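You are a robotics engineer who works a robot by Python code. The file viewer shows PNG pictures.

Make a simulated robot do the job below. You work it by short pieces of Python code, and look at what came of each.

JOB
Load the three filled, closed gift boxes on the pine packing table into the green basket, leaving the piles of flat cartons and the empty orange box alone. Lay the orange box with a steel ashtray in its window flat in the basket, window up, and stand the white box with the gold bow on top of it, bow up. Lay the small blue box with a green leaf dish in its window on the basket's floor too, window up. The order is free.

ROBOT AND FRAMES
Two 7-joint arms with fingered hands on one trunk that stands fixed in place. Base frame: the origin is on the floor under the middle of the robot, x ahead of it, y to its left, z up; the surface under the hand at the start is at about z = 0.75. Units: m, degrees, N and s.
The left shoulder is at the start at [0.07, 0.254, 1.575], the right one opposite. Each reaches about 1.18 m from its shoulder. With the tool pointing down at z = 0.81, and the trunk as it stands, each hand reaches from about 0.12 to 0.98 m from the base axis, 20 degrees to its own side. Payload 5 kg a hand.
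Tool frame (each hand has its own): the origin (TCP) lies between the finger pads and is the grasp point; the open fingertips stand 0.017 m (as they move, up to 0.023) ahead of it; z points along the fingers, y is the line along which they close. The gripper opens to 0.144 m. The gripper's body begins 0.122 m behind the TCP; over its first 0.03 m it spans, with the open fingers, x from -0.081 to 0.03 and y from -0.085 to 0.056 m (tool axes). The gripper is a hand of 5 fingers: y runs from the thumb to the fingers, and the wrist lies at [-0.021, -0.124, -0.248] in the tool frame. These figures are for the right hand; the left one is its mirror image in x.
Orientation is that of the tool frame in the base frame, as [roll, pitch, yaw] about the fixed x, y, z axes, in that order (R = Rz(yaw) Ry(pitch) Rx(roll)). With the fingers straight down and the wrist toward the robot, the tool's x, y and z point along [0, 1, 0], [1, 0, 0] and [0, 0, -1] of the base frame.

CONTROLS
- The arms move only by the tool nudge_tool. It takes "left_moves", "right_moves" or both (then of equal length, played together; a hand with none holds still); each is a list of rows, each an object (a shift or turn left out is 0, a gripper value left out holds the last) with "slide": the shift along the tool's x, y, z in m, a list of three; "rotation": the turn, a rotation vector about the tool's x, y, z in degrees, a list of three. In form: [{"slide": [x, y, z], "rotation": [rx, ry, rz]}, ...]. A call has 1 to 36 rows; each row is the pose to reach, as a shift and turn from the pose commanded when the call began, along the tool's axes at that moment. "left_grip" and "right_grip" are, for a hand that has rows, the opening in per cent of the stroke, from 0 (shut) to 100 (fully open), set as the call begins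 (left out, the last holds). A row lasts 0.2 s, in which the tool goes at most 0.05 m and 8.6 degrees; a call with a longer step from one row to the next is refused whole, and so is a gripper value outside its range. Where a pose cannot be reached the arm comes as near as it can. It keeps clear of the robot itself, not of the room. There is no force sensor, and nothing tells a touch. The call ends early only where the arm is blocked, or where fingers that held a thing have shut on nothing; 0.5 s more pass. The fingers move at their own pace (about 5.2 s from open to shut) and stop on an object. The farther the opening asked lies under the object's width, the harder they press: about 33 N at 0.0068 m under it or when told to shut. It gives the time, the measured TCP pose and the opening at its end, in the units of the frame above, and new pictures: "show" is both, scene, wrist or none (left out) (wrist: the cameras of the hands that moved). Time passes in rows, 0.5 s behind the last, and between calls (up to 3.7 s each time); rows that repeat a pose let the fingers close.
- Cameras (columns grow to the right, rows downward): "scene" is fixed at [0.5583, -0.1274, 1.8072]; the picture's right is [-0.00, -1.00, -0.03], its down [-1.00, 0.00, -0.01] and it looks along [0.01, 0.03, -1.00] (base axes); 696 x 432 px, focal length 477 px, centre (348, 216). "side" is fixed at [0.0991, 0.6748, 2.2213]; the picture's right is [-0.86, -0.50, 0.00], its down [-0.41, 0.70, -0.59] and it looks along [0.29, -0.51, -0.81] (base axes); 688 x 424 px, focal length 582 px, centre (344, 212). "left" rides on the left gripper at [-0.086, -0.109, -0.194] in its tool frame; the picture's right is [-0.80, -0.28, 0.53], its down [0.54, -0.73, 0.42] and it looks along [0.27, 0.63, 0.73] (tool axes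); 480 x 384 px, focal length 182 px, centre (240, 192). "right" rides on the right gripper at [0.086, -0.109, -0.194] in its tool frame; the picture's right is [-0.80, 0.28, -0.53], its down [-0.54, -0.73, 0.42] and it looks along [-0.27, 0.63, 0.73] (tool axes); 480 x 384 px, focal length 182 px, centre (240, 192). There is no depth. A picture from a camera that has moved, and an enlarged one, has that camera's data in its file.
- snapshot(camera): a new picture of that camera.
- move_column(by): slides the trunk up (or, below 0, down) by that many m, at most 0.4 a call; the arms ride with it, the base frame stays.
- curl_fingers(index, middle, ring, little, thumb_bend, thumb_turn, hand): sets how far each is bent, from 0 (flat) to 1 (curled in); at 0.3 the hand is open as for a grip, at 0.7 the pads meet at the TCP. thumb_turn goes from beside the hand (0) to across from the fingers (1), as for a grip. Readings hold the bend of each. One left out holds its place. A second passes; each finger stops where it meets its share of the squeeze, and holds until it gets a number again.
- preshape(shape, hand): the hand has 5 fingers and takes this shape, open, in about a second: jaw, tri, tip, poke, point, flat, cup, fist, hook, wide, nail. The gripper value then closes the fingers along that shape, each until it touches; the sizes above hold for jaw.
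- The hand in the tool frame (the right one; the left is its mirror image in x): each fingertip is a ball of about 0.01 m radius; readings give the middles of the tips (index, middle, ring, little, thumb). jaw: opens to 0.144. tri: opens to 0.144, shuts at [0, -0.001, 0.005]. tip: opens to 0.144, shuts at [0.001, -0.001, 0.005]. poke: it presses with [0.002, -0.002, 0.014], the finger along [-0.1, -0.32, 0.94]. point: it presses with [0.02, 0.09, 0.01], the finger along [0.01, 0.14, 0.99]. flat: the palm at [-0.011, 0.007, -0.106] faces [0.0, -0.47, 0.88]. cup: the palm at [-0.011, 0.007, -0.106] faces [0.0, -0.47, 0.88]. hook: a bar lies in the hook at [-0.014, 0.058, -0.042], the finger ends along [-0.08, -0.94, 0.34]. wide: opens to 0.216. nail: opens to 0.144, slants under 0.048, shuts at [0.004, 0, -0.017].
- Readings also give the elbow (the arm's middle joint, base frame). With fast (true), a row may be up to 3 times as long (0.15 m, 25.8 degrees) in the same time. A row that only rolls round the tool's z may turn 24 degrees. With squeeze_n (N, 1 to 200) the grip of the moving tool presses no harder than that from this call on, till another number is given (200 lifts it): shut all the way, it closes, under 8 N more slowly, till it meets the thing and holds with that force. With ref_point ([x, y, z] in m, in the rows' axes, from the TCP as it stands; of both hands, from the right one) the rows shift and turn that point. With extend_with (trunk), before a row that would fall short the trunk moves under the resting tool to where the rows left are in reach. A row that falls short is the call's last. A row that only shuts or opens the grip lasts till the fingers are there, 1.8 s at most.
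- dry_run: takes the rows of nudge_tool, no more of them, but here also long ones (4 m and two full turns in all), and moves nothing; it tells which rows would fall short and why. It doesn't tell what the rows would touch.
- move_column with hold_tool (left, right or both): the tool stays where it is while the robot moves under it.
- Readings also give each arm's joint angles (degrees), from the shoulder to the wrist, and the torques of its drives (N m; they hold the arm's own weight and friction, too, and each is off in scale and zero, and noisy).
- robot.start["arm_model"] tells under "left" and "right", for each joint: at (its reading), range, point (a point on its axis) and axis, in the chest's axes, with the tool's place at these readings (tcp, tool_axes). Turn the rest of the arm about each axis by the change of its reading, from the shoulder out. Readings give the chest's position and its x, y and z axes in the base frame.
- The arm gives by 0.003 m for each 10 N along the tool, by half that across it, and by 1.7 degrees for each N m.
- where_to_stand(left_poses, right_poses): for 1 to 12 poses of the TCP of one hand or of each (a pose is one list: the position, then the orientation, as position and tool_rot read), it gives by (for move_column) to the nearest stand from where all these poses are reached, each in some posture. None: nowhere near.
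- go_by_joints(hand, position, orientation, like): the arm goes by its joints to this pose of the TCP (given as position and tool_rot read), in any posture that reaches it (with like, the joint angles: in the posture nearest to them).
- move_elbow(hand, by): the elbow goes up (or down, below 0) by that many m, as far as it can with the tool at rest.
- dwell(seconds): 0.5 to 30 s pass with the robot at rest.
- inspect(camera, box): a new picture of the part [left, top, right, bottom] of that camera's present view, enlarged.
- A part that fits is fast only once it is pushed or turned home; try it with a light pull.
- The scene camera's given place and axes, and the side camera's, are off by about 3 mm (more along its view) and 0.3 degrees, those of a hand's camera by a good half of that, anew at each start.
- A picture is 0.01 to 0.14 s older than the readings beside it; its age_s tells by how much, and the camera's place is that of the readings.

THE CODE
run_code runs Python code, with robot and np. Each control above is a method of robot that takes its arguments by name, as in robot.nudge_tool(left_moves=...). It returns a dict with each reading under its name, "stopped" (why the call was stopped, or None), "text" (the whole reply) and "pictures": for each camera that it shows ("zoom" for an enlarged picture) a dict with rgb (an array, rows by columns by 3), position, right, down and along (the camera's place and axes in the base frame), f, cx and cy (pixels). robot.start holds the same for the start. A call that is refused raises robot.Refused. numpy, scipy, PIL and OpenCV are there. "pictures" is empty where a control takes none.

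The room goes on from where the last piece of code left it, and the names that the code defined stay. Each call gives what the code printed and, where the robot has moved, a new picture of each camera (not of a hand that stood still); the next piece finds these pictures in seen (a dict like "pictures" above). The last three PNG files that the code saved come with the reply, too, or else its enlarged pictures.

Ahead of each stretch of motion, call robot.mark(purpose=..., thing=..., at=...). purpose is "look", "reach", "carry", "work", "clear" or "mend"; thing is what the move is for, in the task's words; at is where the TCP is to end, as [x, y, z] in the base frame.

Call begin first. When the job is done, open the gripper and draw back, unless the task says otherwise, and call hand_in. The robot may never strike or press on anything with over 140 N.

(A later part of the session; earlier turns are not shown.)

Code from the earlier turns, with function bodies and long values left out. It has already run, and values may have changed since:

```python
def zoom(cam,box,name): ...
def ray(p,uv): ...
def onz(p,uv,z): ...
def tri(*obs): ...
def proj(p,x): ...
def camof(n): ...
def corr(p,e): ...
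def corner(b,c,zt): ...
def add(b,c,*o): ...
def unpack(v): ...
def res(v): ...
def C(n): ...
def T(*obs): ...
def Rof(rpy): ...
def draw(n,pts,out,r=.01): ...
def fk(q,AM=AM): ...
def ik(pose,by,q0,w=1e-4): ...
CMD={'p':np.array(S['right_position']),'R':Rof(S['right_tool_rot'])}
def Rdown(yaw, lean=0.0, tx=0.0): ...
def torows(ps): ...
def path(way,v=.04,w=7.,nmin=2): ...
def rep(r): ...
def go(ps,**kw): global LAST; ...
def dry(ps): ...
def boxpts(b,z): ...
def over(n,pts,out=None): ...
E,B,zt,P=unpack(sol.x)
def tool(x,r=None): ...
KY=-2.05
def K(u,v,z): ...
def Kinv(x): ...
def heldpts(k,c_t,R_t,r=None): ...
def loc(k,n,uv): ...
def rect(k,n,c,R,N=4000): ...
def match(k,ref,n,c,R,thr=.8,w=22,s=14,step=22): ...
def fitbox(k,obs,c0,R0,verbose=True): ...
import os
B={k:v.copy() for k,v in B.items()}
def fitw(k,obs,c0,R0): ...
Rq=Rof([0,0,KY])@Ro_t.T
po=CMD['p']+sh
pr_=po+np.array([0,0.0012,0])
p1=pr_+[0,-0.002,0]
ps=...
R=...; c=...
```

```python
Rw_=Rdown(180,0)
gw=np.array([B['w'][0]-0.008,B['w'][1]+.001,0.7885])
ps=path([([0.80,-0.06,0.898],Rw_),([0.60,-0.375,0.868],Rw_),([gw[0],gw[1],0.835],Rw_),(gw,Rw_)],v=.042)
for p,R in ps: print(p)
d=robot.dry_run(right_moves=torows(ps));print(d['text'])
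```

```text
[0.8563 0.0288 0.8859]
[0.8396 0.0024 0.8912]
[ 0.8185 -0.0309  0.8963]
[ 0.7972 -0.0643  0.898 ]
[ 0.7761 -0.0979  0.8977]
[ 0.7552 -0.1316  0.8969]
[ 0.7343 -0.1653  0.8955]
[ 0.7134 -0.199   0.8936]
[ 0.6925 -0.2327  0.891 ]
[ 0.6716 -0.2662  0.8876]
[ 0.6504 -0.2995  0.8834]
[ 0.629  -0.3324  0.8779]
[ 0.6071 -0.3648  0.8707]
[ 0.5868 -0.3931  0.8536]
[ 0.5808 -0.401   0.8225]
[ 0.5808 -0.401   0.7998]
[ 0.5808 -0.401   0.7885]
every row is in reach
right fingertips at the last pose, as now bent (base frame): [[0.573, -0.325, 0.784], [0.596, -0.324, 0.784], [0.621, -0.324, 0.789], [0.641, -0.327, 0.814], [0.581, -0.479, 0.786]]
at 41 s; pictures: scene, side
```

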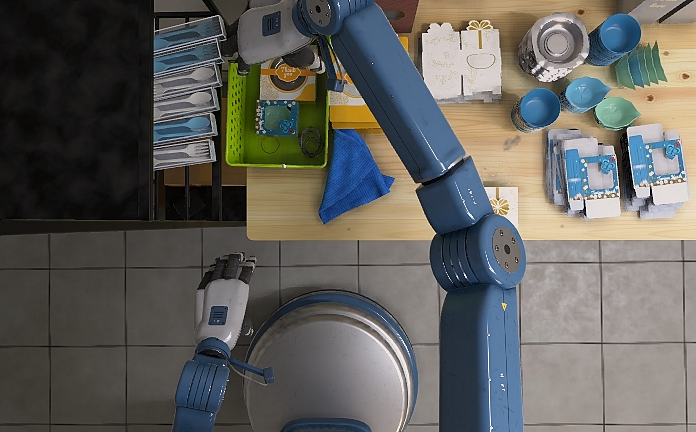

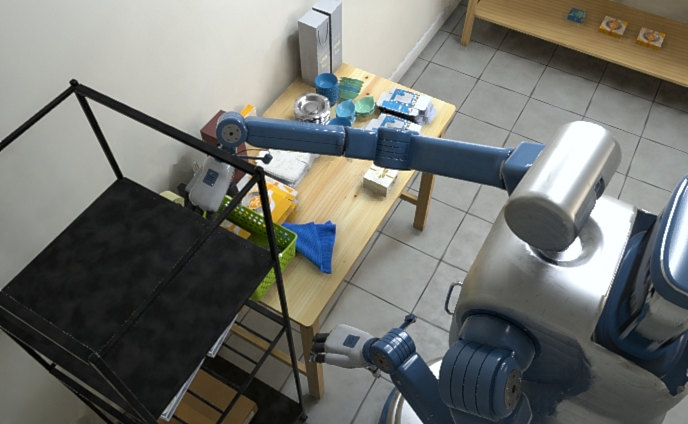

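```python
robot.mark(purpose='reach',thing='white box with the gold bow',at=gw.tolist())
r=go(ps,right_grip=74)
zoom('right',[175,165,305,320],'r14_w');over('r14_w',list(boxpts(B['w'],zt).values()))
zoom('scene',[235,25,335,110],'s14_o')
zoom('side',[340,140,420,210],'d14_w');over('d14_w',list(boxpts(B['w'],zt).values()))
```

```text
{'stopped': None, 't': 45.2, 'right_position': [0.5826, -0.401, 0.7898], 'right_tool_rot': [-179.9, 0.0, 179.7], 'right_finger_gap': 0.1089, 'right_shape': 'jaw', 'right_bend': [0.4, 0.4, 0.4, 0.42, 0.39, 0.99], 'right_fingertips': [[0.0078, 0.0641, 0.0059], [-0.0156, 0.0637, 0.0055], [-0.0389, 0.064, 0.0008], [-0.0601, 0.0622, -0.0185], [-0.0006, -0.0642, 0.0049]], 'right_joint angles': [24.4, 63.5, -31.3, 100.9, 99.9, -76.3, -70.5], 'right_joint torques': [28.22, 28.8, 17.78, 7.23, 2.1, 0.55, -0.18], 'right_elbow': [0.1929, -0.6648, 1.0514], "right joints allow a turn about the tool's z of": [150.0, -130.0], 'chest position': [0.003, -0.0021, 1.2444]}
err [0.0018 0.     0.0013] [-0.1     0.0003 -0.3   ]
r14_w (384, 480, 3) {'position': array([ 0.4952, -0.5083,  0.9856]), 'right': array([0.7964, 0.2817, 0.5351]), 'down': array([ 0.5399, -0.7297, -0.4195]), 'along': array([ 0.2724,  0.623 , -0.7333]), 'f': 449.6, 'cx': 240.0, 'cy': 66.9, 'age_s': 0.04}
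s14_o (432, 696, 3) {'position': array([ 0.5583, -0.1274,  1.8072]), 'right': array([-0.0002, -0.9996, -0.0272]), 'down': array([-0.9999,  0.0006, -0.0133]), 'along': array([ 0.0133,  0.0272, -0.9995]), 'f': 2424.0, 'cx': 668.2, 'cy': 970.7, 'age_s': 0.086}
d14_w (424, 688, 3) {'position': array([0.0991, 0.6748, 2.2213]), 'right': array([-0.8642, -0.5032,  0.    ]), 'down': array([-0.4079,  0.7005, -0.5856]), 'along': array([ 0.2947, -0.5061, -0.8106]), 'f': 3528.1, 'cx': 125.9, 'cy': 436.1, 'age_s': 0.076}
at 45 s; pictures: scene, right, side, r14_w.png, s14_o.png, d14_w.png
```

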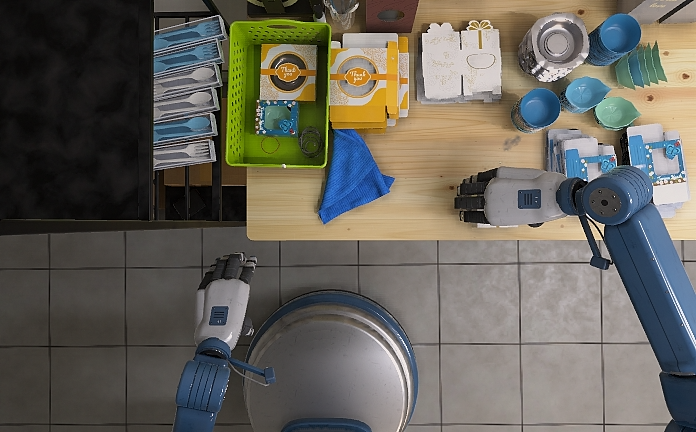

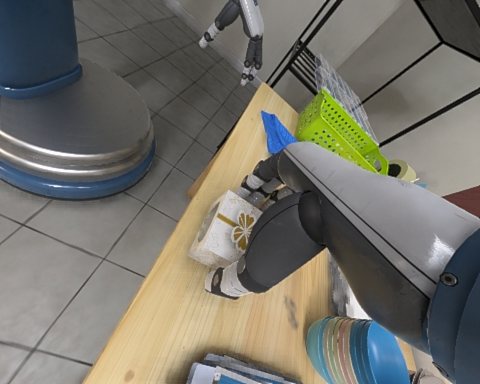

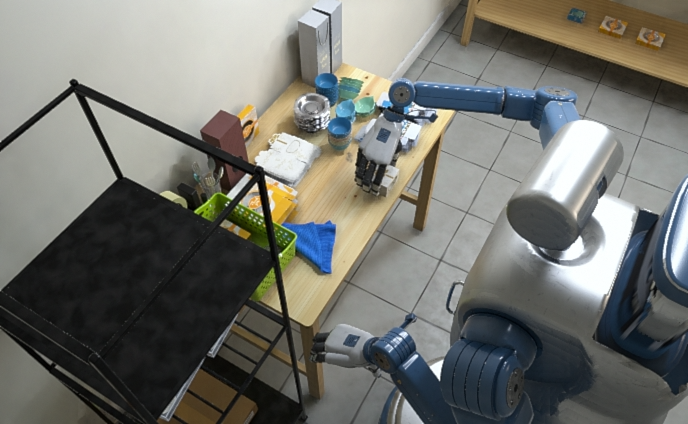

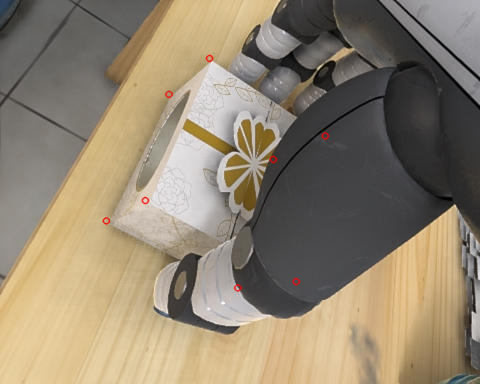

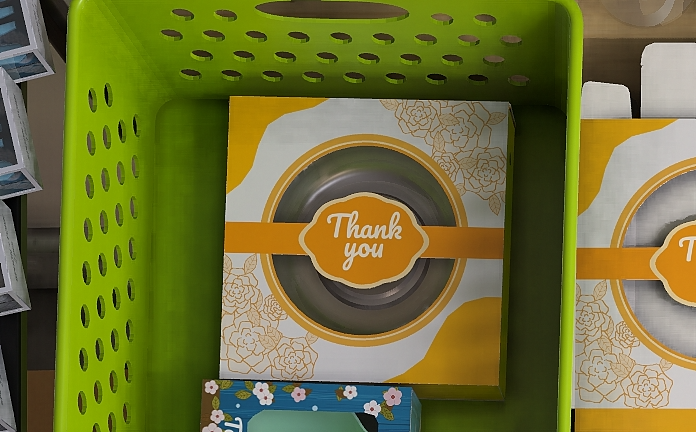

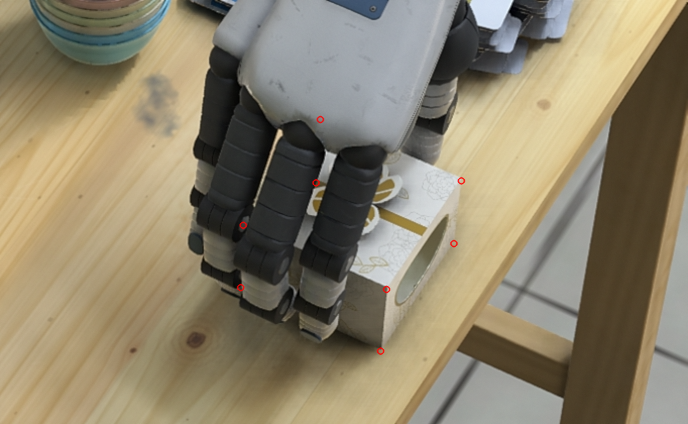

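```python
r=go([(gw,Rw_)],right_grip=0,squeeze_n=10)
LAST15=r
zoom('right',[175,165,305,320],'r15_w')
pw=K(0.0672-0.008,-0.0067,0.816)
tp=np.array(r['right_fingertips']);dist=tp[0,1]-tp[4,1];print(dist)
if not r['stopped'] and 0.095<dist<0.1045:
    robot.mark(purpose='carry',thing='white box with the gold bow',at=pw.tolist())
    r=go([(gw+[dx,dx*1.5,dz],Rw_) for dx,dz in[(0,.002),(0,.008),(0,.02),(.002,.035),(.004,.045)]])
    zoom('right',[175,165,305,320],'r16_w')
    zoom('side',[340,130,420,210],'d16_w')
```

```text
{'stopped': None, 't': 47.3, 'right_position': [0.5827, -0.401, 0.7899], 'right_tool_rot': [-179.9, 0.0, 179.7], 'right_finger_gap': 0.0763, 'right_shape': 'jaw', 'right_bend': [0.51, 0.5, 0.51, 0.45, 0.47, 0.99], 'right_fingertips': [[0.0085, 0.045, 0.0049], [-0.016, 0.0456, 0.0049], [-0.0391, 0.044, 0.0009], [-0.0601, 0.0578, -0.0181], [0.001, -0.0535, 0.0037]], 'right_joint angles': [24.4, 63.5, -31.3, 100.9, 100.0, -76.3, -70.6], 'right_joint torques': [27.38, 29.26, 18.41, 7.81, 2.12, 0.64, -0.23], 'right_elbow': [0.1899, -0.6629, 1.0513], "right joints allow a turn about the tool's z of": [150.0, -130.0], 'chest position': [0.003, -0.0021, 1.2443]}
err [0.0019 0.     0.0014] [-0.1     0.0003 -0.3   ]
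r15_w (384, 480, 3) {'position': array([ 0.4953, -0.5084,  0.9856]), 'right': array([0.7961, 0.2814, 0.5357]), 'down': array([ 0.5401, -0.7295, -0.4195]), 'along': array([ 0.2727,  0.6233, -0.7329]), 'f': 449.6, 'cx': 240.0, 'cy': 66.9, 'age_s': 0.032}
0.0985
{'stopped': None, 't': 48.9, 'right_position': [0.5847, -0.3947, 0.8372], 'right_tool_rot': [-179.9, 0.0, 179.7], 'right_finger_gap': 0.0783, 'right_shape': 'jaw', 'right_bend': [0.51, 0.51, 0.51, 0.45, 0.46, 0.99], 'right_fingertips': [[0.0081, 0.0453, 0.006], [-0.016, 0.0456, 0.0049], [-0.0401, 0.0453, -0.0004], [-0.0601, 0.0578, -0.0181], [0.0002, -0.0562, 0.004]], 'right_joint angles': [27.3, 64.4, -30.1, 103.2, 101.3, -79.1, -66.9], 'right_joint torques': [28.01, 27.65, 18.58, 6.84, 2.2, 0.8, -0.26], 'right_elbow': [0.1957, -0.6689, 1.066], "right joints allow a turn about the tool's z of": [150.0, -130.0], 'chest position': [0.003, -0.0021, 1.2443]}
err [-0.0001  0.0003  0.0037] [-0.1     0.0003 -0.3   ]
r16_w (384, 480, 3) {'position': array([ 0.4987, -0.5037,  1.0309]), 'right': array([0.7966, 0.2812, 0.5351]), 'down': array([ 0.5396, -0.7298, -0.4197]), 'along': array([ 0.2725,  0.6231, -0.7331]), 'f': 449.6, 'cx': 240.0, 'cy': 66.9, 'age_s': 0.042}
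d16_w (424, 688, 3) {'position': array([0.0991, 0.6748, 2.2213]), 'right': array([-0.8642, -0.5032,  0.    ]), 'down': array([-0.4079,  0.7005, -0.5856]), 'along': array([ 0.2947, -0.5061, -0.8106]), 'f': 3087.1, 'cx': 153.2, 'cy': 434.6, 'age_s': 0.045}
at 49 s; pictures: scene, right, side, r15_w.png, r16_w.png, d16_w.png
```

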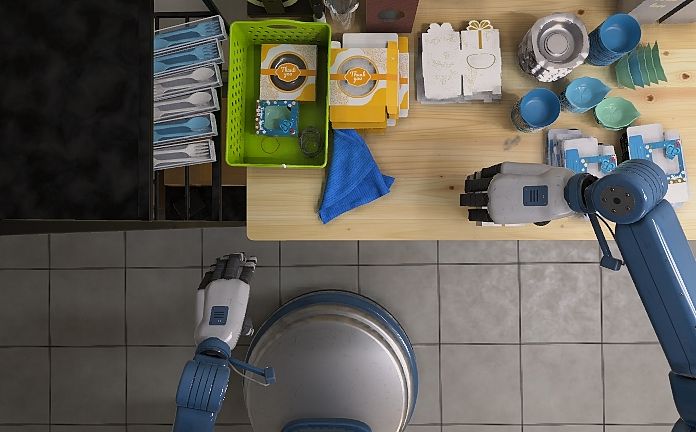

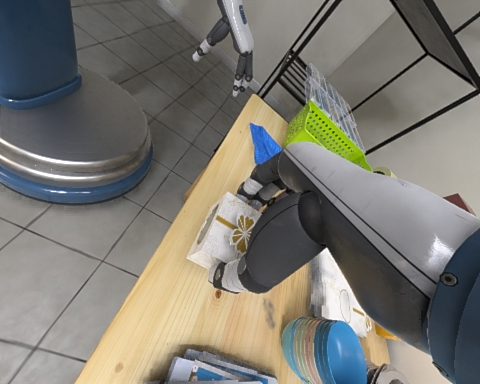

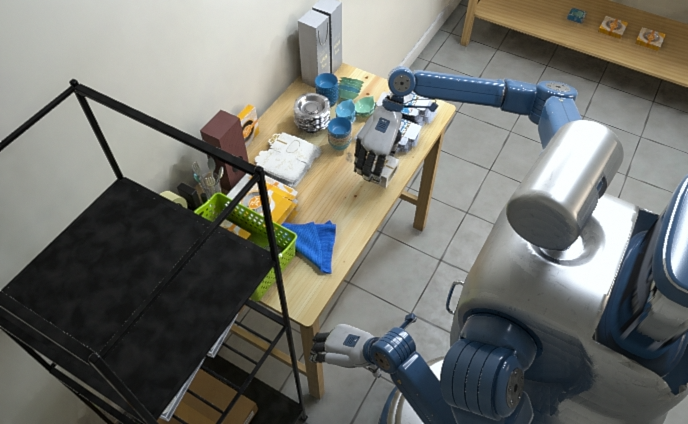

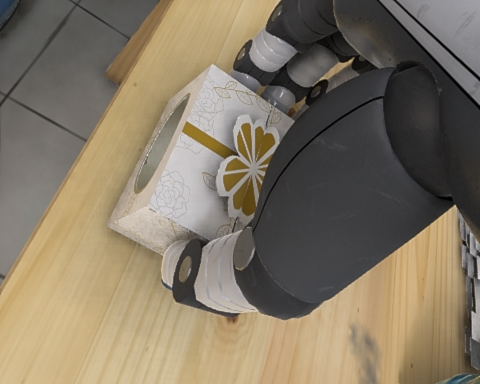

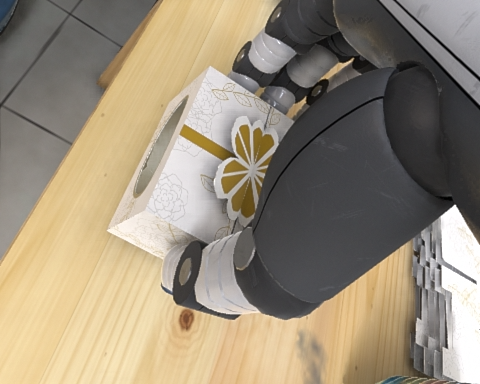

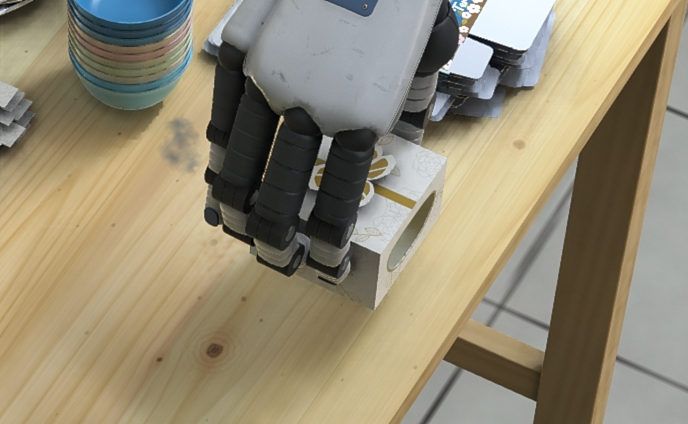

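```python
Rn=Rof(r['right_tool_rot']);pn=np.array(r['right_position'])
c,R=pn+[.008,-.005,-.015],np.eye(3)
wc=[((-1,1,1),'r16_w',(210,66)),((-1,-1,1),'r16_w',(146,208)),((-1,-1,0),'r16_w',(107,230))]
c,R=fitbox('w',wc,c,R)
def mw(n,c,R): return [o for o in match('w','s_bw',n,c,R,thr=.7,w=22,s=16,step=16) if abs(o[0][0])>.62 or abs(o[0][1])>.8]
c,R=fitw('w',mw('r16_w',c,R)+wc,c,R)
cw_t=tool(c);Rw_t=Rn.T@R;print(cw_t)
assert np.linalg.norm(cw_t-[-.008,-.005,.015])<.008
Rv=Rdown(180+KY,0)
pw=K(0.0672,-0.0067,.7783+.026)-Rv@cw_t+[.001,.002,0];print(pw)
ps=path([([0.66,-0.27,0.905],Rv),([0.815,-0.045,0.917],Rv),([pw[0]-.012,pw[1]-.008,0.902],Rv),([pw[0]-.001,pw[1],0.87],Rv),([pw[0],pw[1],pw[2]+.02],Rv)],v=.036)
for p,R in ps: print(p,'bottom right',p+R@(cw_t+Rw_t@[.042,-.042,-.026]))
d=robot.dry_run(right_moves=torows(ps+[(pw,Rv)]));print(d['text'])
```

```text
w 3 centre [ 0.5948 -0.4009  0.8217] rpy [-1.1913 -0.8442 -0.6829] rms 0.01
w 32 centre [ 0.5944 -0.4017  0.8232] rpy [-0.0747 -0.7514 -0.2975] w 0.0829 rms 0.34
[-0.0097 -0.007   0.014 ]
[0.8775 0.0477 0.8183]
[ 0.5907 -0.3847  0.8416] bottom right [ 0.6425 -0.4339  0.8021]
[ 0.6026 -0.3642  0.8576] bottom right [ 0.654  -0.4138  0.8182]
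[ 0.618  -0.3379  0.8765] bottom right [ 0.669  -0.3881  0.837 ]
[ 0.6346 -0.3105  0.8924] bottom right [ 0.6852 -0.3611  0.853 ]
[ 0.6527 -0.2816  0.903 ] bottom right [ 0.703  -0.3323  0.8636]
[ 0.6719 -0.2516  0.9069] bottom right [ 0.7222 -0.3024  0.8674]
[ 0.692  -0.2221  0.9096] bottom right [ 0.7422 -0.2729  0.8701]
[ 0.7125 -0.1928  0.9118] bottom right [ 0.7628 -0.2436  0.8724]
[ 0.7333 -0.1637  0.9137] bottom right [ 0.7836 -0.2145  0.8742]
[ 0.7541 -0.1346  0.9151] bottom right [ 0.8044 -0.1854  0.8756]
[ 0.7747 -0.1053  0.9161] bottom right [ 0.825  -0.1561  0.8767]
[ 0.7949 -0.0758  0.9168] bottom right [ 0.8452 -0.1265  0.8773]
[ 0.8145 -0.0458  0.917 ] bottom right [ 0.8648 -0.0966  0.8775]
[ 0.8323 -0.0147  0.9154] bottom right [ 0.8825 -0.0655  0.876 ]
[0.8492 0.0164 0.9108] bottom right [ 0.8995 -0.0343  0.8713]
[0.8686 0.0423 0.8978] bottom right [ 0.9188 -0.0085  0.8583]
[0.8765 0.0477 0.869 ] bottom right [ 0.9268 -0.0031  0.8295]
[0.8774 0.0477 0.8485] bottom right [ 0.9276 -0.0031  0.8091]
[0.8775 0.0477 0.8383] bottom right [ 0.9277 -0.0031  0.7988]
every row is in reach
right fingertips at the last pose, as now bent (base frame): [[0.871, 0.093, 0.813], [0.896, 0.092, 0.814], [0.919, 0.091, 0.819], [0.94, 0.103, 0.836], [0.876, -0.009, 0.815]]
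at 49 s; pictures: scene, side, m.png
```

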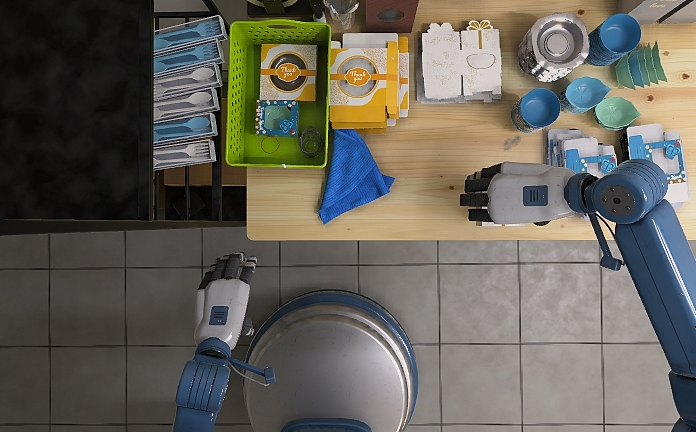

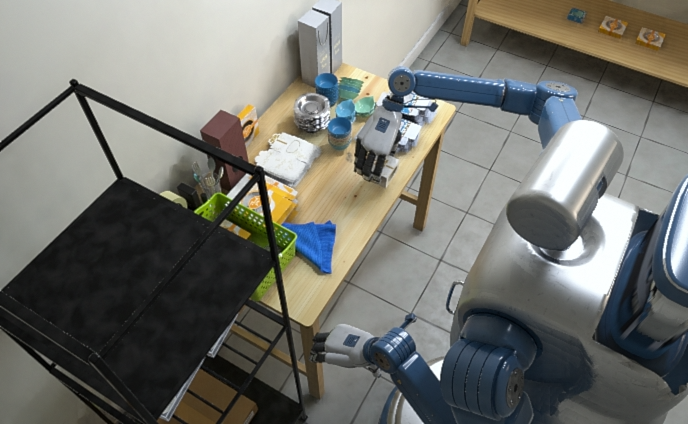

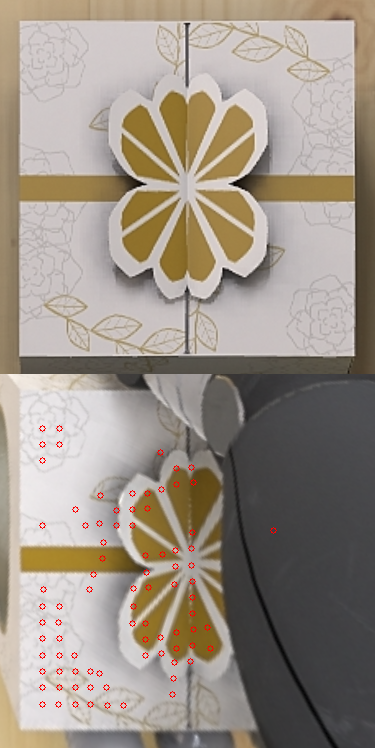

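```python
robot.mark(purpose='carry',thing='white box with the gold bow',at=pw.tolist())
r=go(ps)
zoom('right',[175,165,305,320],'r17_w')
zoom('right',[110,150,220,255],'r17_b')
zoom('scene',[225,20,335,110],'s17_o')
Rn=Rof(r['right_tool_rot']);pn=np.array(r['right_position'])
c,R=pn+Rn@cw_t,Rn@Rw_t
c,R=fitw('w',mw('r17_w',c,R),c,R);print(Kinv(c),tool(c))
cbb,Rbb=K(-0.032,0.017,.7683),Rof([0,0,-92.9])
for it in range(2): cbb,Rbb=fitbox('b',match('b','s_bw','r17_b',cbb,Rbb,s=24),cbb,Rbb)
print(Kinv(cbb));os.remove('m.png')
```

```text
{'stopped': None, 't': 53.7, 'right_position': [0.8771, 0.0478, 0.8384], 'right_tool_rot': [-180.0, 0.2, 178.0], 'right_finger_gap': 0.0772, 'right_shape': 'jaw', 'right_bend': [0.51, 0.51, 0.51, 0.45, 0.47, 1.0], 'right_fingertips': [[0.0081, 0.0453, 0.006], [-0.016, 0.0456, 0.0049], [-0.0397, 0.0456, -0.0005], [-0.0601, 0.0578, -0.0181], [0.0002, -0.0562, 0.004]], 'right_joint angles': [64.7, 5.5, -50.0, 47.6, 77.8, -76.8, -59.9], 'right_joint torques': [55.41, -1.56, 12.17, 12.47, 2.0, 0.91, -0.24], 'right_elbow': [0.502, -0.2732, 1.0674], "right joints allow a turn about the tool's z of": [170.0, -20.0], 'chest position': [0.0042, 0.0007, 1.2436]}
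err [-0.0004  0.0001  0.0001] [-0.0071 -0.1999  0.05  ]
r17_w (384, 480, 3) {'position': array([ 0.7875, -0.058 ,  1.0331]), 'right': array([0.8041, 0.2556, 0.5368]), 'down': array([ 0.518 , -0.7442, -0.4216]), 'along': array([ 0.2917,  0.6171, -0.7308]), 'f': 449.6, 'cx': 240.0, 'cy': 66.9, 'age_s': 0.039}
r17_b (384, 480, 3) {'position': array([ 0.7875, -0.058 ,  1.0331]), 'right': array([0.8041, 0.2556, 0.5368]), 'down': array([ 0.518 , -0.7442, -0.4216]), 'along': array([ 0.2917,  0.6171, -0.7308]), 'f': 663.6, 'cx': 514.3, 'cy': 153.6, 'age_s': 0.039}
s17_o (432, 696, 3) {'position': array([ 0.5583, -0.1274,  1.8072]), 'right': array([-0.0002, -0.9996, -0.0272]), 'down': array([-0.9999,  0.0006, -0.0133]), 'along': array([ 0.0133,  0.0272, -0.9995]), 'f': 2289.3, 'cx': 674.4, 'cy': 940.8, 'age_s': 0.084}
w 31 centre [0.887  0.0422 0.825 ] rpy [-0.1244 -0.7293 -1.8195] w 0.0836 rms 0.09
[ 0.0681 -0.0029  0.825 ] [-0.01   -0.0053  0.0135]
b 101 centre [0.7886 0.067  0.768 ] rpy [  0.0916  -0.0865 -93.103 ] rms 1.21
b 101 centre [0.7885 0.067  0.768 ] rpy [  0.054   -0.0743 -93.089 ] rms 1.25
[-0.0311  0.0184  0.768 ]
at 54 s; pictures: scene, right, side, r17_w.png, r17_b.png, s17_o.png
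```

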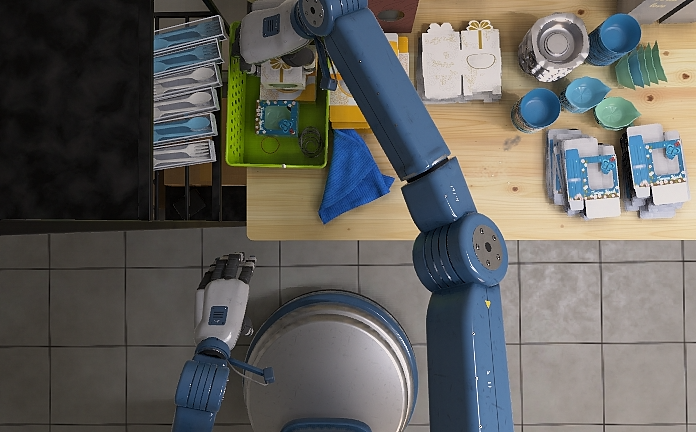

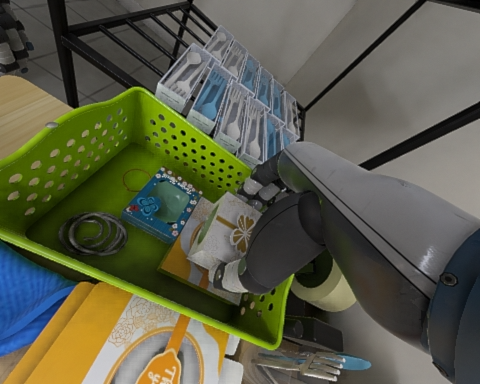

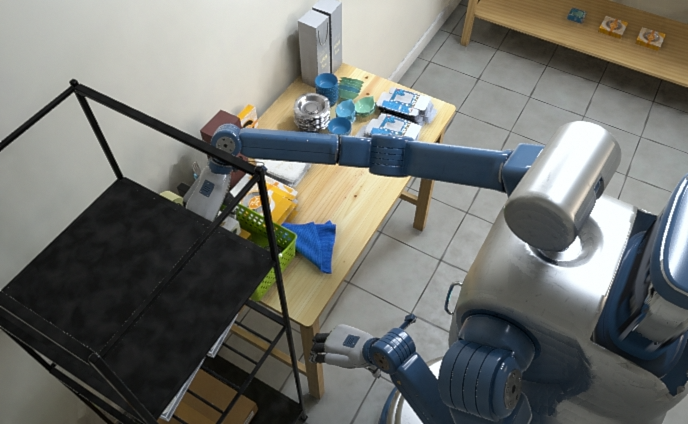

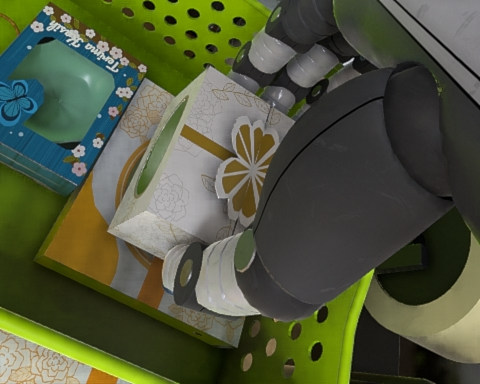

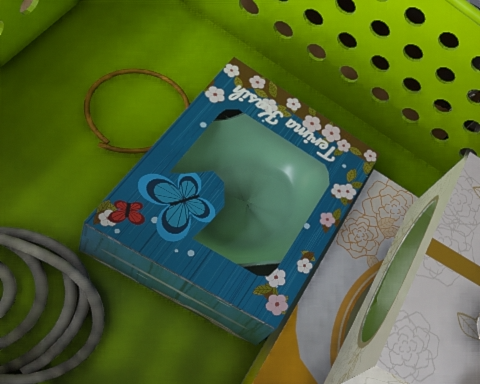

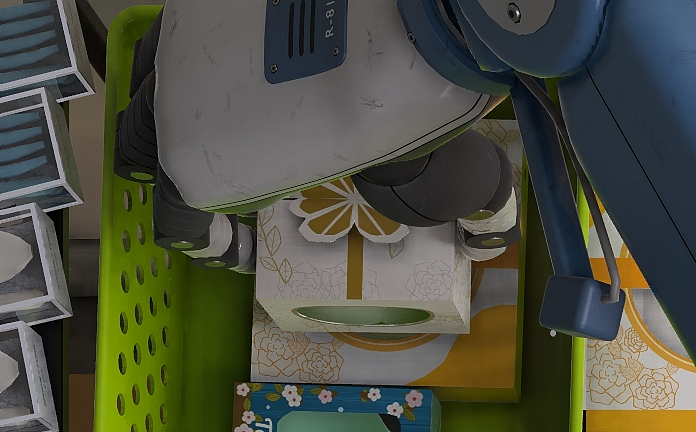

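```python
pw=CMD['p']+[.0005,-.0007,-.0207]
robot.mark(purpose='carry',thing='white box with the gold bow',at=pw.tolist())
r=go(path([(pw,Rv)],v=.014))
if not r['stopped']:
    robot.mark(purpose='clear',thing='white box with the gold bow',at=[0.60,-0.28,1.0])
    r=go([(pw,Rv)],right_grip=75)
zoom('right',[175,165,305,320],'r18_w')
zoom('scene',[225,20,335,110],'s18_o')
Rn=Rof(r['right_tool_rot']);pn=np.array(r['right_position'])
c,R=pn+Rn@cw_t,Rn@Rw_t
c,R=fitw('w',mw('r18_w',c,R),c,R);print(Kinv(c),tool(c));os.remove('m.png')
```

```text
{'stopped': None, 't': 54.8, 'right_position': [0.879, 0.0483, 0.8197], 'right_tool_rot': [179.9, 0.1, 178.0], 'right_finger_gap': 0.0772, 'right_shape': 'jaw', 'right_bend': [0.51, 0.51, 0.51, 0.45, 0.47, 1.0], 'right_fingertips': [[0.0081, 0.0453, 0.006], [-0.016, 0.0456, 0.0049], [-0.0392, 0.0444, 0.0002], [-0.0601, 0.0578, -0.0181], [0.0002, -0.0562, 0.004]], 'right_joint angles': [63.9, 4.9, -49.9, 45.7, 77.5, -75.8, -61.7], 'right_joint torques': [55.19, -1.17, 11.12, 12.59, 1.93, 0.83, -0.23], 'right_elbow': [0.4996, -0.2647, 1.0572], "right joints allow a turn about the tool's z of": [170.0, -10.0], 'chest position': [0.0042, 0.0007, 1.2436]}
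err [0.001  0.0013 0.0021] [ 0.0964 -0.1035  0.0501]
{'stopped': None, 't': 56.5, 'right_position': [0.8779, 0.0473, 0.8185], 'right_tool_rot': [-180.0, 0.2, 178.0], 'right_finger_gap': 0.1083, 'right_shape': 'jaw', 'right_bend': [0.4, 0.4, 0.4, 0.38, 0.4, 0.99], 'right_fingertips': [[0.0089, 0.0632, 0.0054], [-0.0158, 0.0634, 0.0062], [-0.0387, 0.0647, -0.0001], [-0.0605, 0.0701, -0.0224], [0.0003, -0.0663, 0.0043]], 'right_joint angles': [63.8, 5.0, -49.9, 45.9, 77.5, -75.7, -61.6], 'right_joint torques': [55.33, -0.42, 11.35, 13.03, 2.01, 0.91, -0.17], 'right_elbow': [0.5005, -0.2677, 1.0574], "right joints allow a turn about the tool's z of": [170.0, -10.0], 'chest position': [0.0042, 0.0008, 1.2436]}
err [-0.0001  0.0003  0.0009] [-0.0071 -0.1999  0.05  ]
r18_w (384, 480, 3) {'position': array([ 0.7874, -0.0589,  1.0129]), 'right': array([0.8047, 0.2552, 0.536 ]), 'down': array([ 0.5172, -0.7449, -0.4216]), 'along': array([ 0.2917,  0.6164, -0.7314]), 'f': 449.6, 'cx': 240.0, 'cy': 66.9, 'age_s': 0.044}
s18_o (432, 696, 3) {'position': array([ 0.5583, -0.1274,  1.8072]), 'right': array([-0.0002, -0.9996, -0.0272]), 'down': array([-0.9999,  0.0006, -0.0133]), 'along': array([ 0.0133,  0.0272, -0.9995]), 'f': 2289.3, 'cx': 674.4, 'cy': 940.8, 'age_s': 0.089}
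w 32 centre [0.8869 0.0401 0.8058] rpy [-1.0484 -0.3474 -2.133 ] w 0.0846 rms 0.14
[ 0.0682 -0.005   0.8058] [-0.0092 -0.0069  0.0127]
at 56 s; pictures: scene, right, side, r18_w.png, s18_o.png
```

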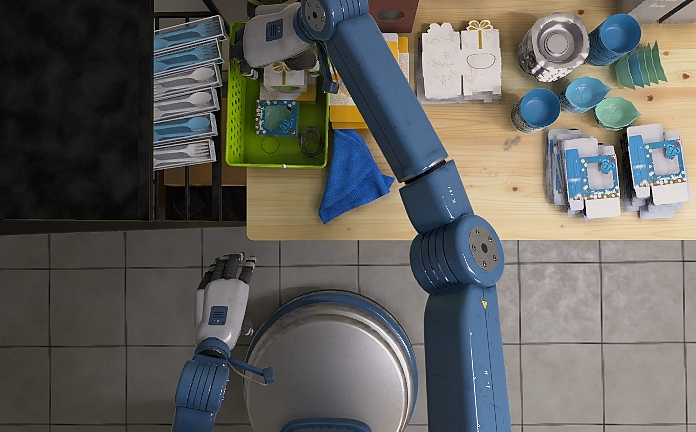

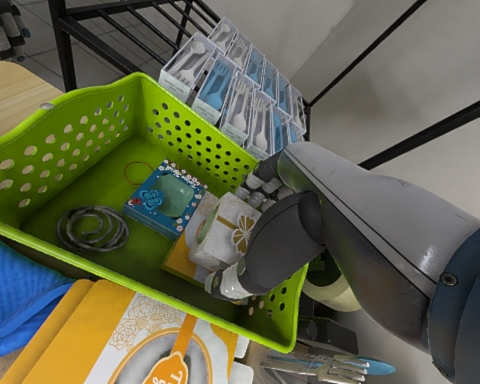

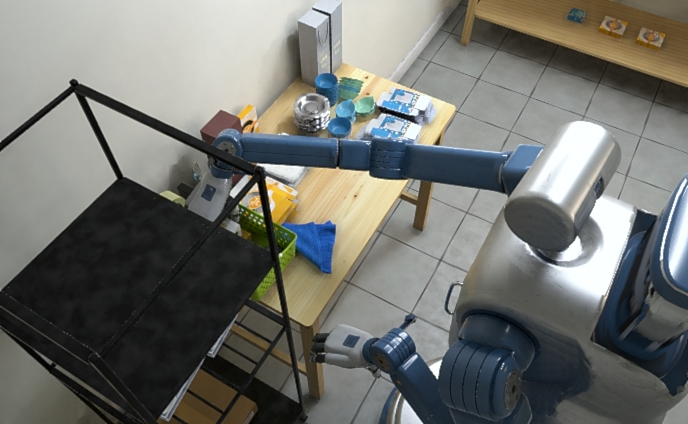

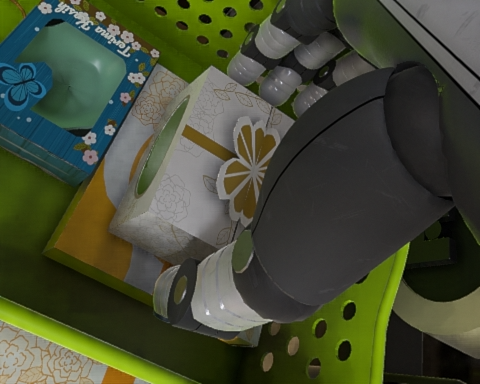

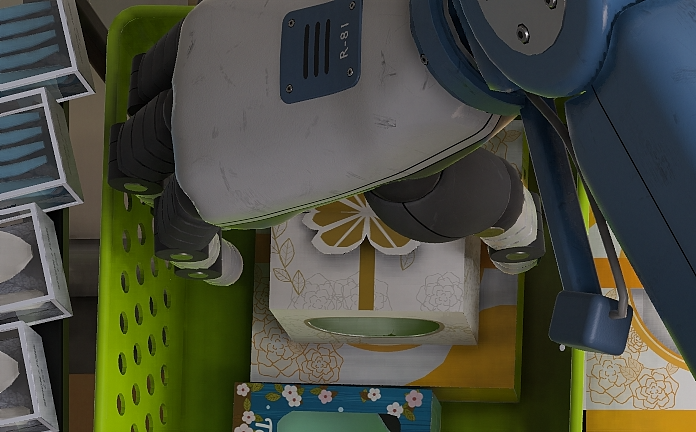

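```python
pe=[0.68,-0.20,0.97]
ps=path([(pw+[0,-.002,.07],Rv),([0.835,-0.01,0.935],Rv),(pe,Rv)],v=.04)
d=robot.dry_run(right_moves=torows(ps));assert 'fall short' not in d['text']
robot.mark(purpose='clear',thing='white box with the gold bow',at=pe)
r=go(ps)
zoom('scene',[210,10,350,180],'s19_k')
zoom('side',[180,170,340,320],'d19_k')
zoom('side',[190,60,450,230],'d19_t')
```

```text
{'stopped': None, 't': 60.3, 'right_position': [0.6785, -0.1991, 0.9729], 'right_tool_rot': [180.0, 0.0, 178.0], 'right_finger_gap': 0.1082, 'right_shape': 'jaw', 'right_bend': [0.4, 0.4, 0.4, 0.4, 0.4, 0.99], 'right_fingertips': [[0.0089, 0.0632, 0.0054], [-0.0158, 0.0634, 0.0062], [-0.0387, 0.0647, -0.0001], [-0.061, 0.0669, -0.02], [0.0003, -0.0663, 0.0043]], 'right_joint angles': [52.1, 42.4, -38.3, 101.3, 91.5, -89.4, -41.5], 'right_joint torques': [40.81, 12.42, 17.31, 7.38, 1.55, 1.45, -0.2], 'right_elbow': [0.371, -0.552, 1.0459], "right joints allow a turn about the tool's z of": [190.0, -140.0], 'chest position': [0.0039, -0.0023, 1.2446]}
err [-0.0015  0.0009  0.0029] [0.   0.   0.05]
s19_k (432, 696, 3) {'position': array([ 0.5583, -0.1274,  1.8072]), 'right': array([-0.0002, -0.9996, -0.0272]), 'down': array([-0.9999,  0.0006, -0.0133]), 'along': array([ 0.0133,  0.0272, -0.9995]), 'f': 1212.0, 'cx': 520.8, 'cy': 523.5, 'age_s': 0.057}
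d19_k (424, 688, 3) {'position': array([0.0991, 0.6748, 2.2213]), 'right': array([-0.8642, -0.5032,  0.    ]), 'down': array([-0.4079,  0.7005, -0.5856]), 'along': array([ 0.2947, -0.5061, -0.8106]), 'f': 1646.4, 'cx': 581.4, 'cy': 118.7, 'age_s': 0.048}
d19_t (424, 688, 3) {'position': array([0.0991, 0.6748, 2.2213]), 'right': array([-0.8642, -0.5032,  0.    ]), 'down': array([-0.4079,  0.7005, -0.5856]), 'along': array([ 0.2947, -0.5061, -0.8106]), 'f': 1452.7, 'cx': 403.9, 'cy': 379.1, 'age_s': 0.048}
at 60 s; pictures: scene, right, side, s19_k.png, d19_k.png, d19_t.png
```

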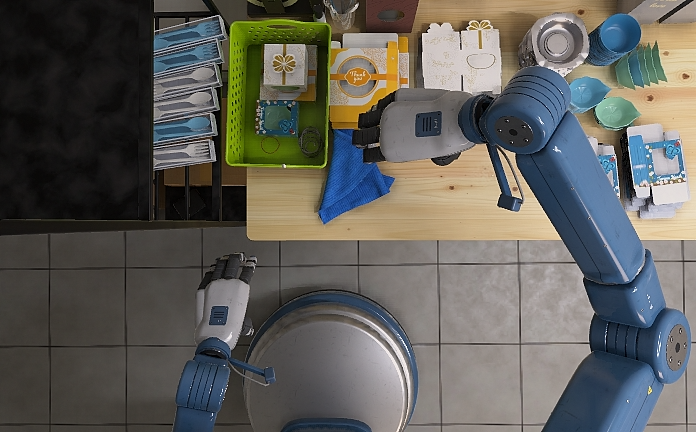

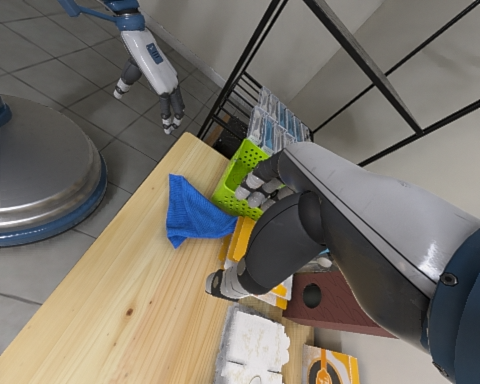

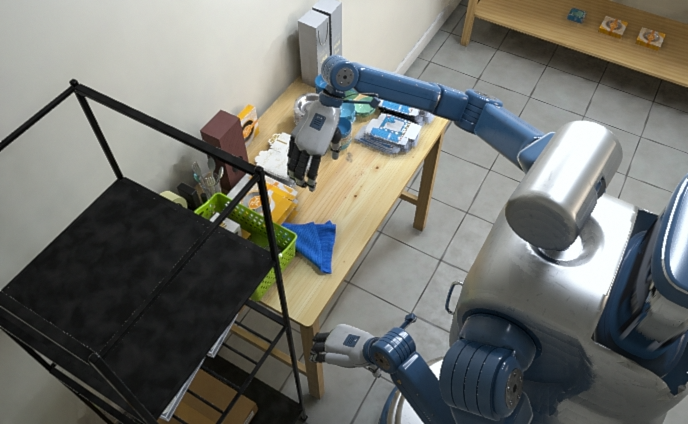

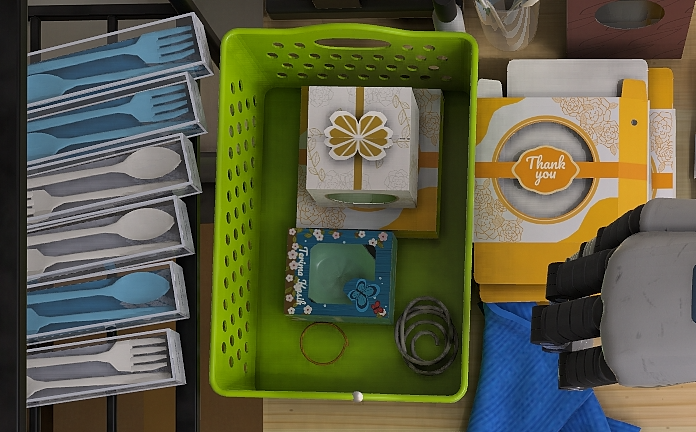

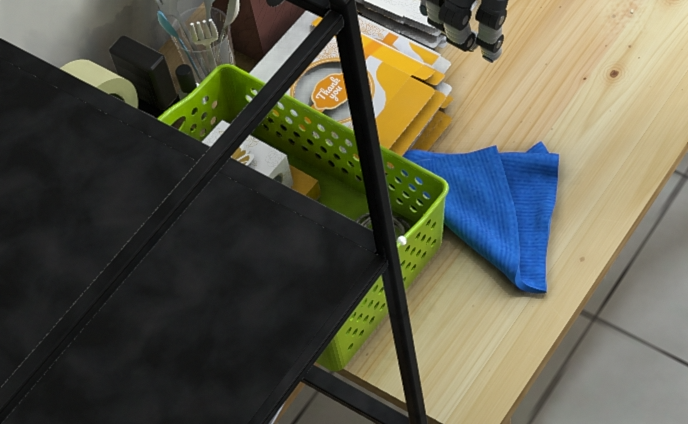

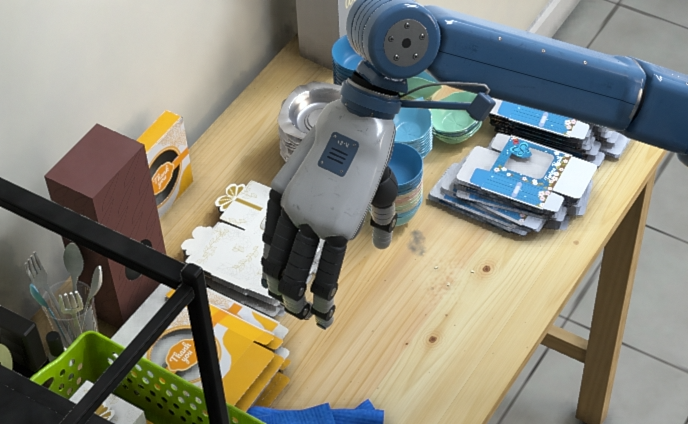

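```python
zoom('scene',[240,30,335,110],'s20_w')
c,R=K(.0672,-.007,.8045),Rof([0,0,KY])
c,R=fitw('w',mw('s20_w',c,R),c,R);print('white',Kinv(c))
c,R=K(-0.033,0.015,.7683),Rof([0,0,-92.9])
zoom('scene',[240,85,330,165],'s20_b')
c,R=fitbox('b',match('b','s_bw','s20_b',c,R),c,R);print('blue',Kinv(c));os.remove('m.png')
zoom('right',[285,330,375,384],'r20_e')
```

```text
s20_w (432, 696, 3) {'position': array([ 0.5583, -0.1274,  1.8072]), 'right': array([-0.0002, -0.9996, -0.0272]), 'down': array([-0.9999,  0.0006, -0.0133]), 'along': array([ 0.0133,  0.0272, -0.9995]), 'f': 2575.5, 'cx': 674.7, 'cy': 1004.4, 'age_s': 0.057}
w 70 centre [0.886  0.0377 0.8046] rpy [-0.2537 -0.5891 -1.7199] w 0.0839 rms 0.23
white [ 0.0673 -0.0074  0.8046]
s20_b (432, 696, 3) {'position': array([ 0.5583, -0.1274,  1.8072]), 'right': array([-0.0002, -0.9996, -0.0272]), 'down': array([-0.9999,  0.0006, -0.0133]), 'along': array([ 0.0133,  0.0272, -0.9995]), 'f': 2575.5, 'cx': 688.2, 'cy': 707.4, 'age_s': 0.057}
b 98 centre [0.7865 0.0639 0.7685] rpy [ -0.052    0.413  -92.8112] rms 0.31
blue [-0.0331  0.0152  0.7685]
r20_e (384, 480, 3) {'position': array([ 0.5893, -0.304 ,  1.1678]), 'right': array([0.8055, 0.2552, 0.5349]), 'down': array([ 0.5164, -0.745 , -0.4223]), 'along': array([ 0.2907,  0.6164, -0.7318]), 'f': 967.8, 'cx': -240.0, 'cy': -640.0, 'age_s': 0.045}
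at 60 s; pictures: s20_w.png, s20_b.png, r20_e.png
```

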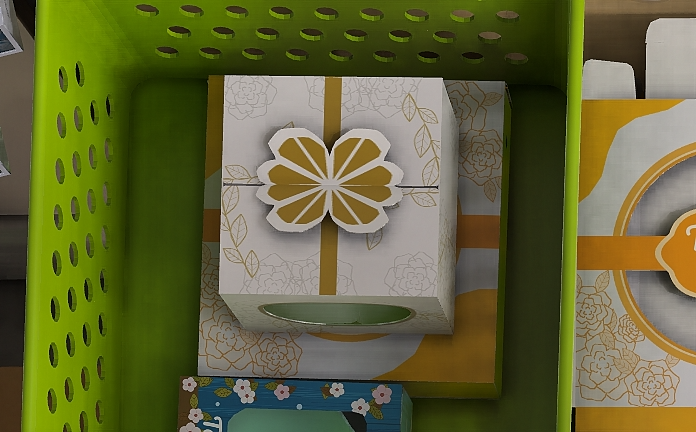

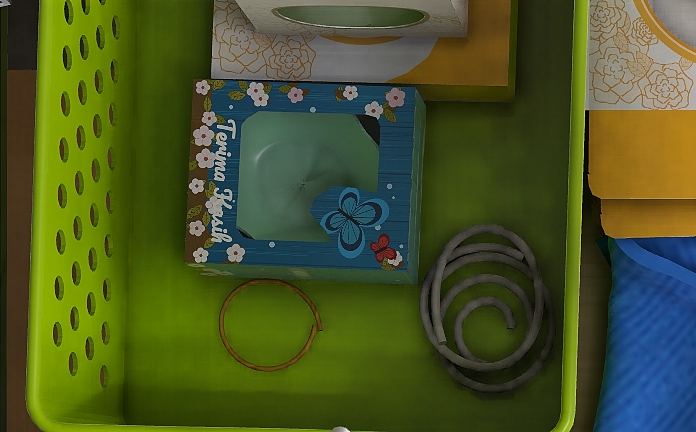

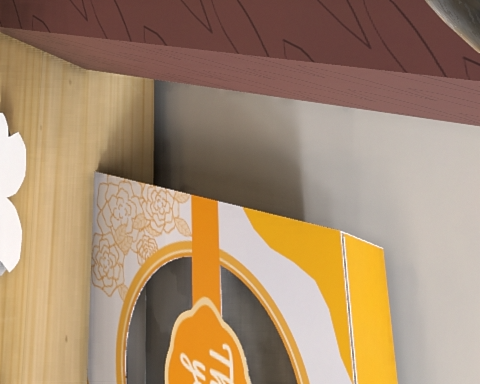

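Request:
hand_in()

```text
Handed in.
```

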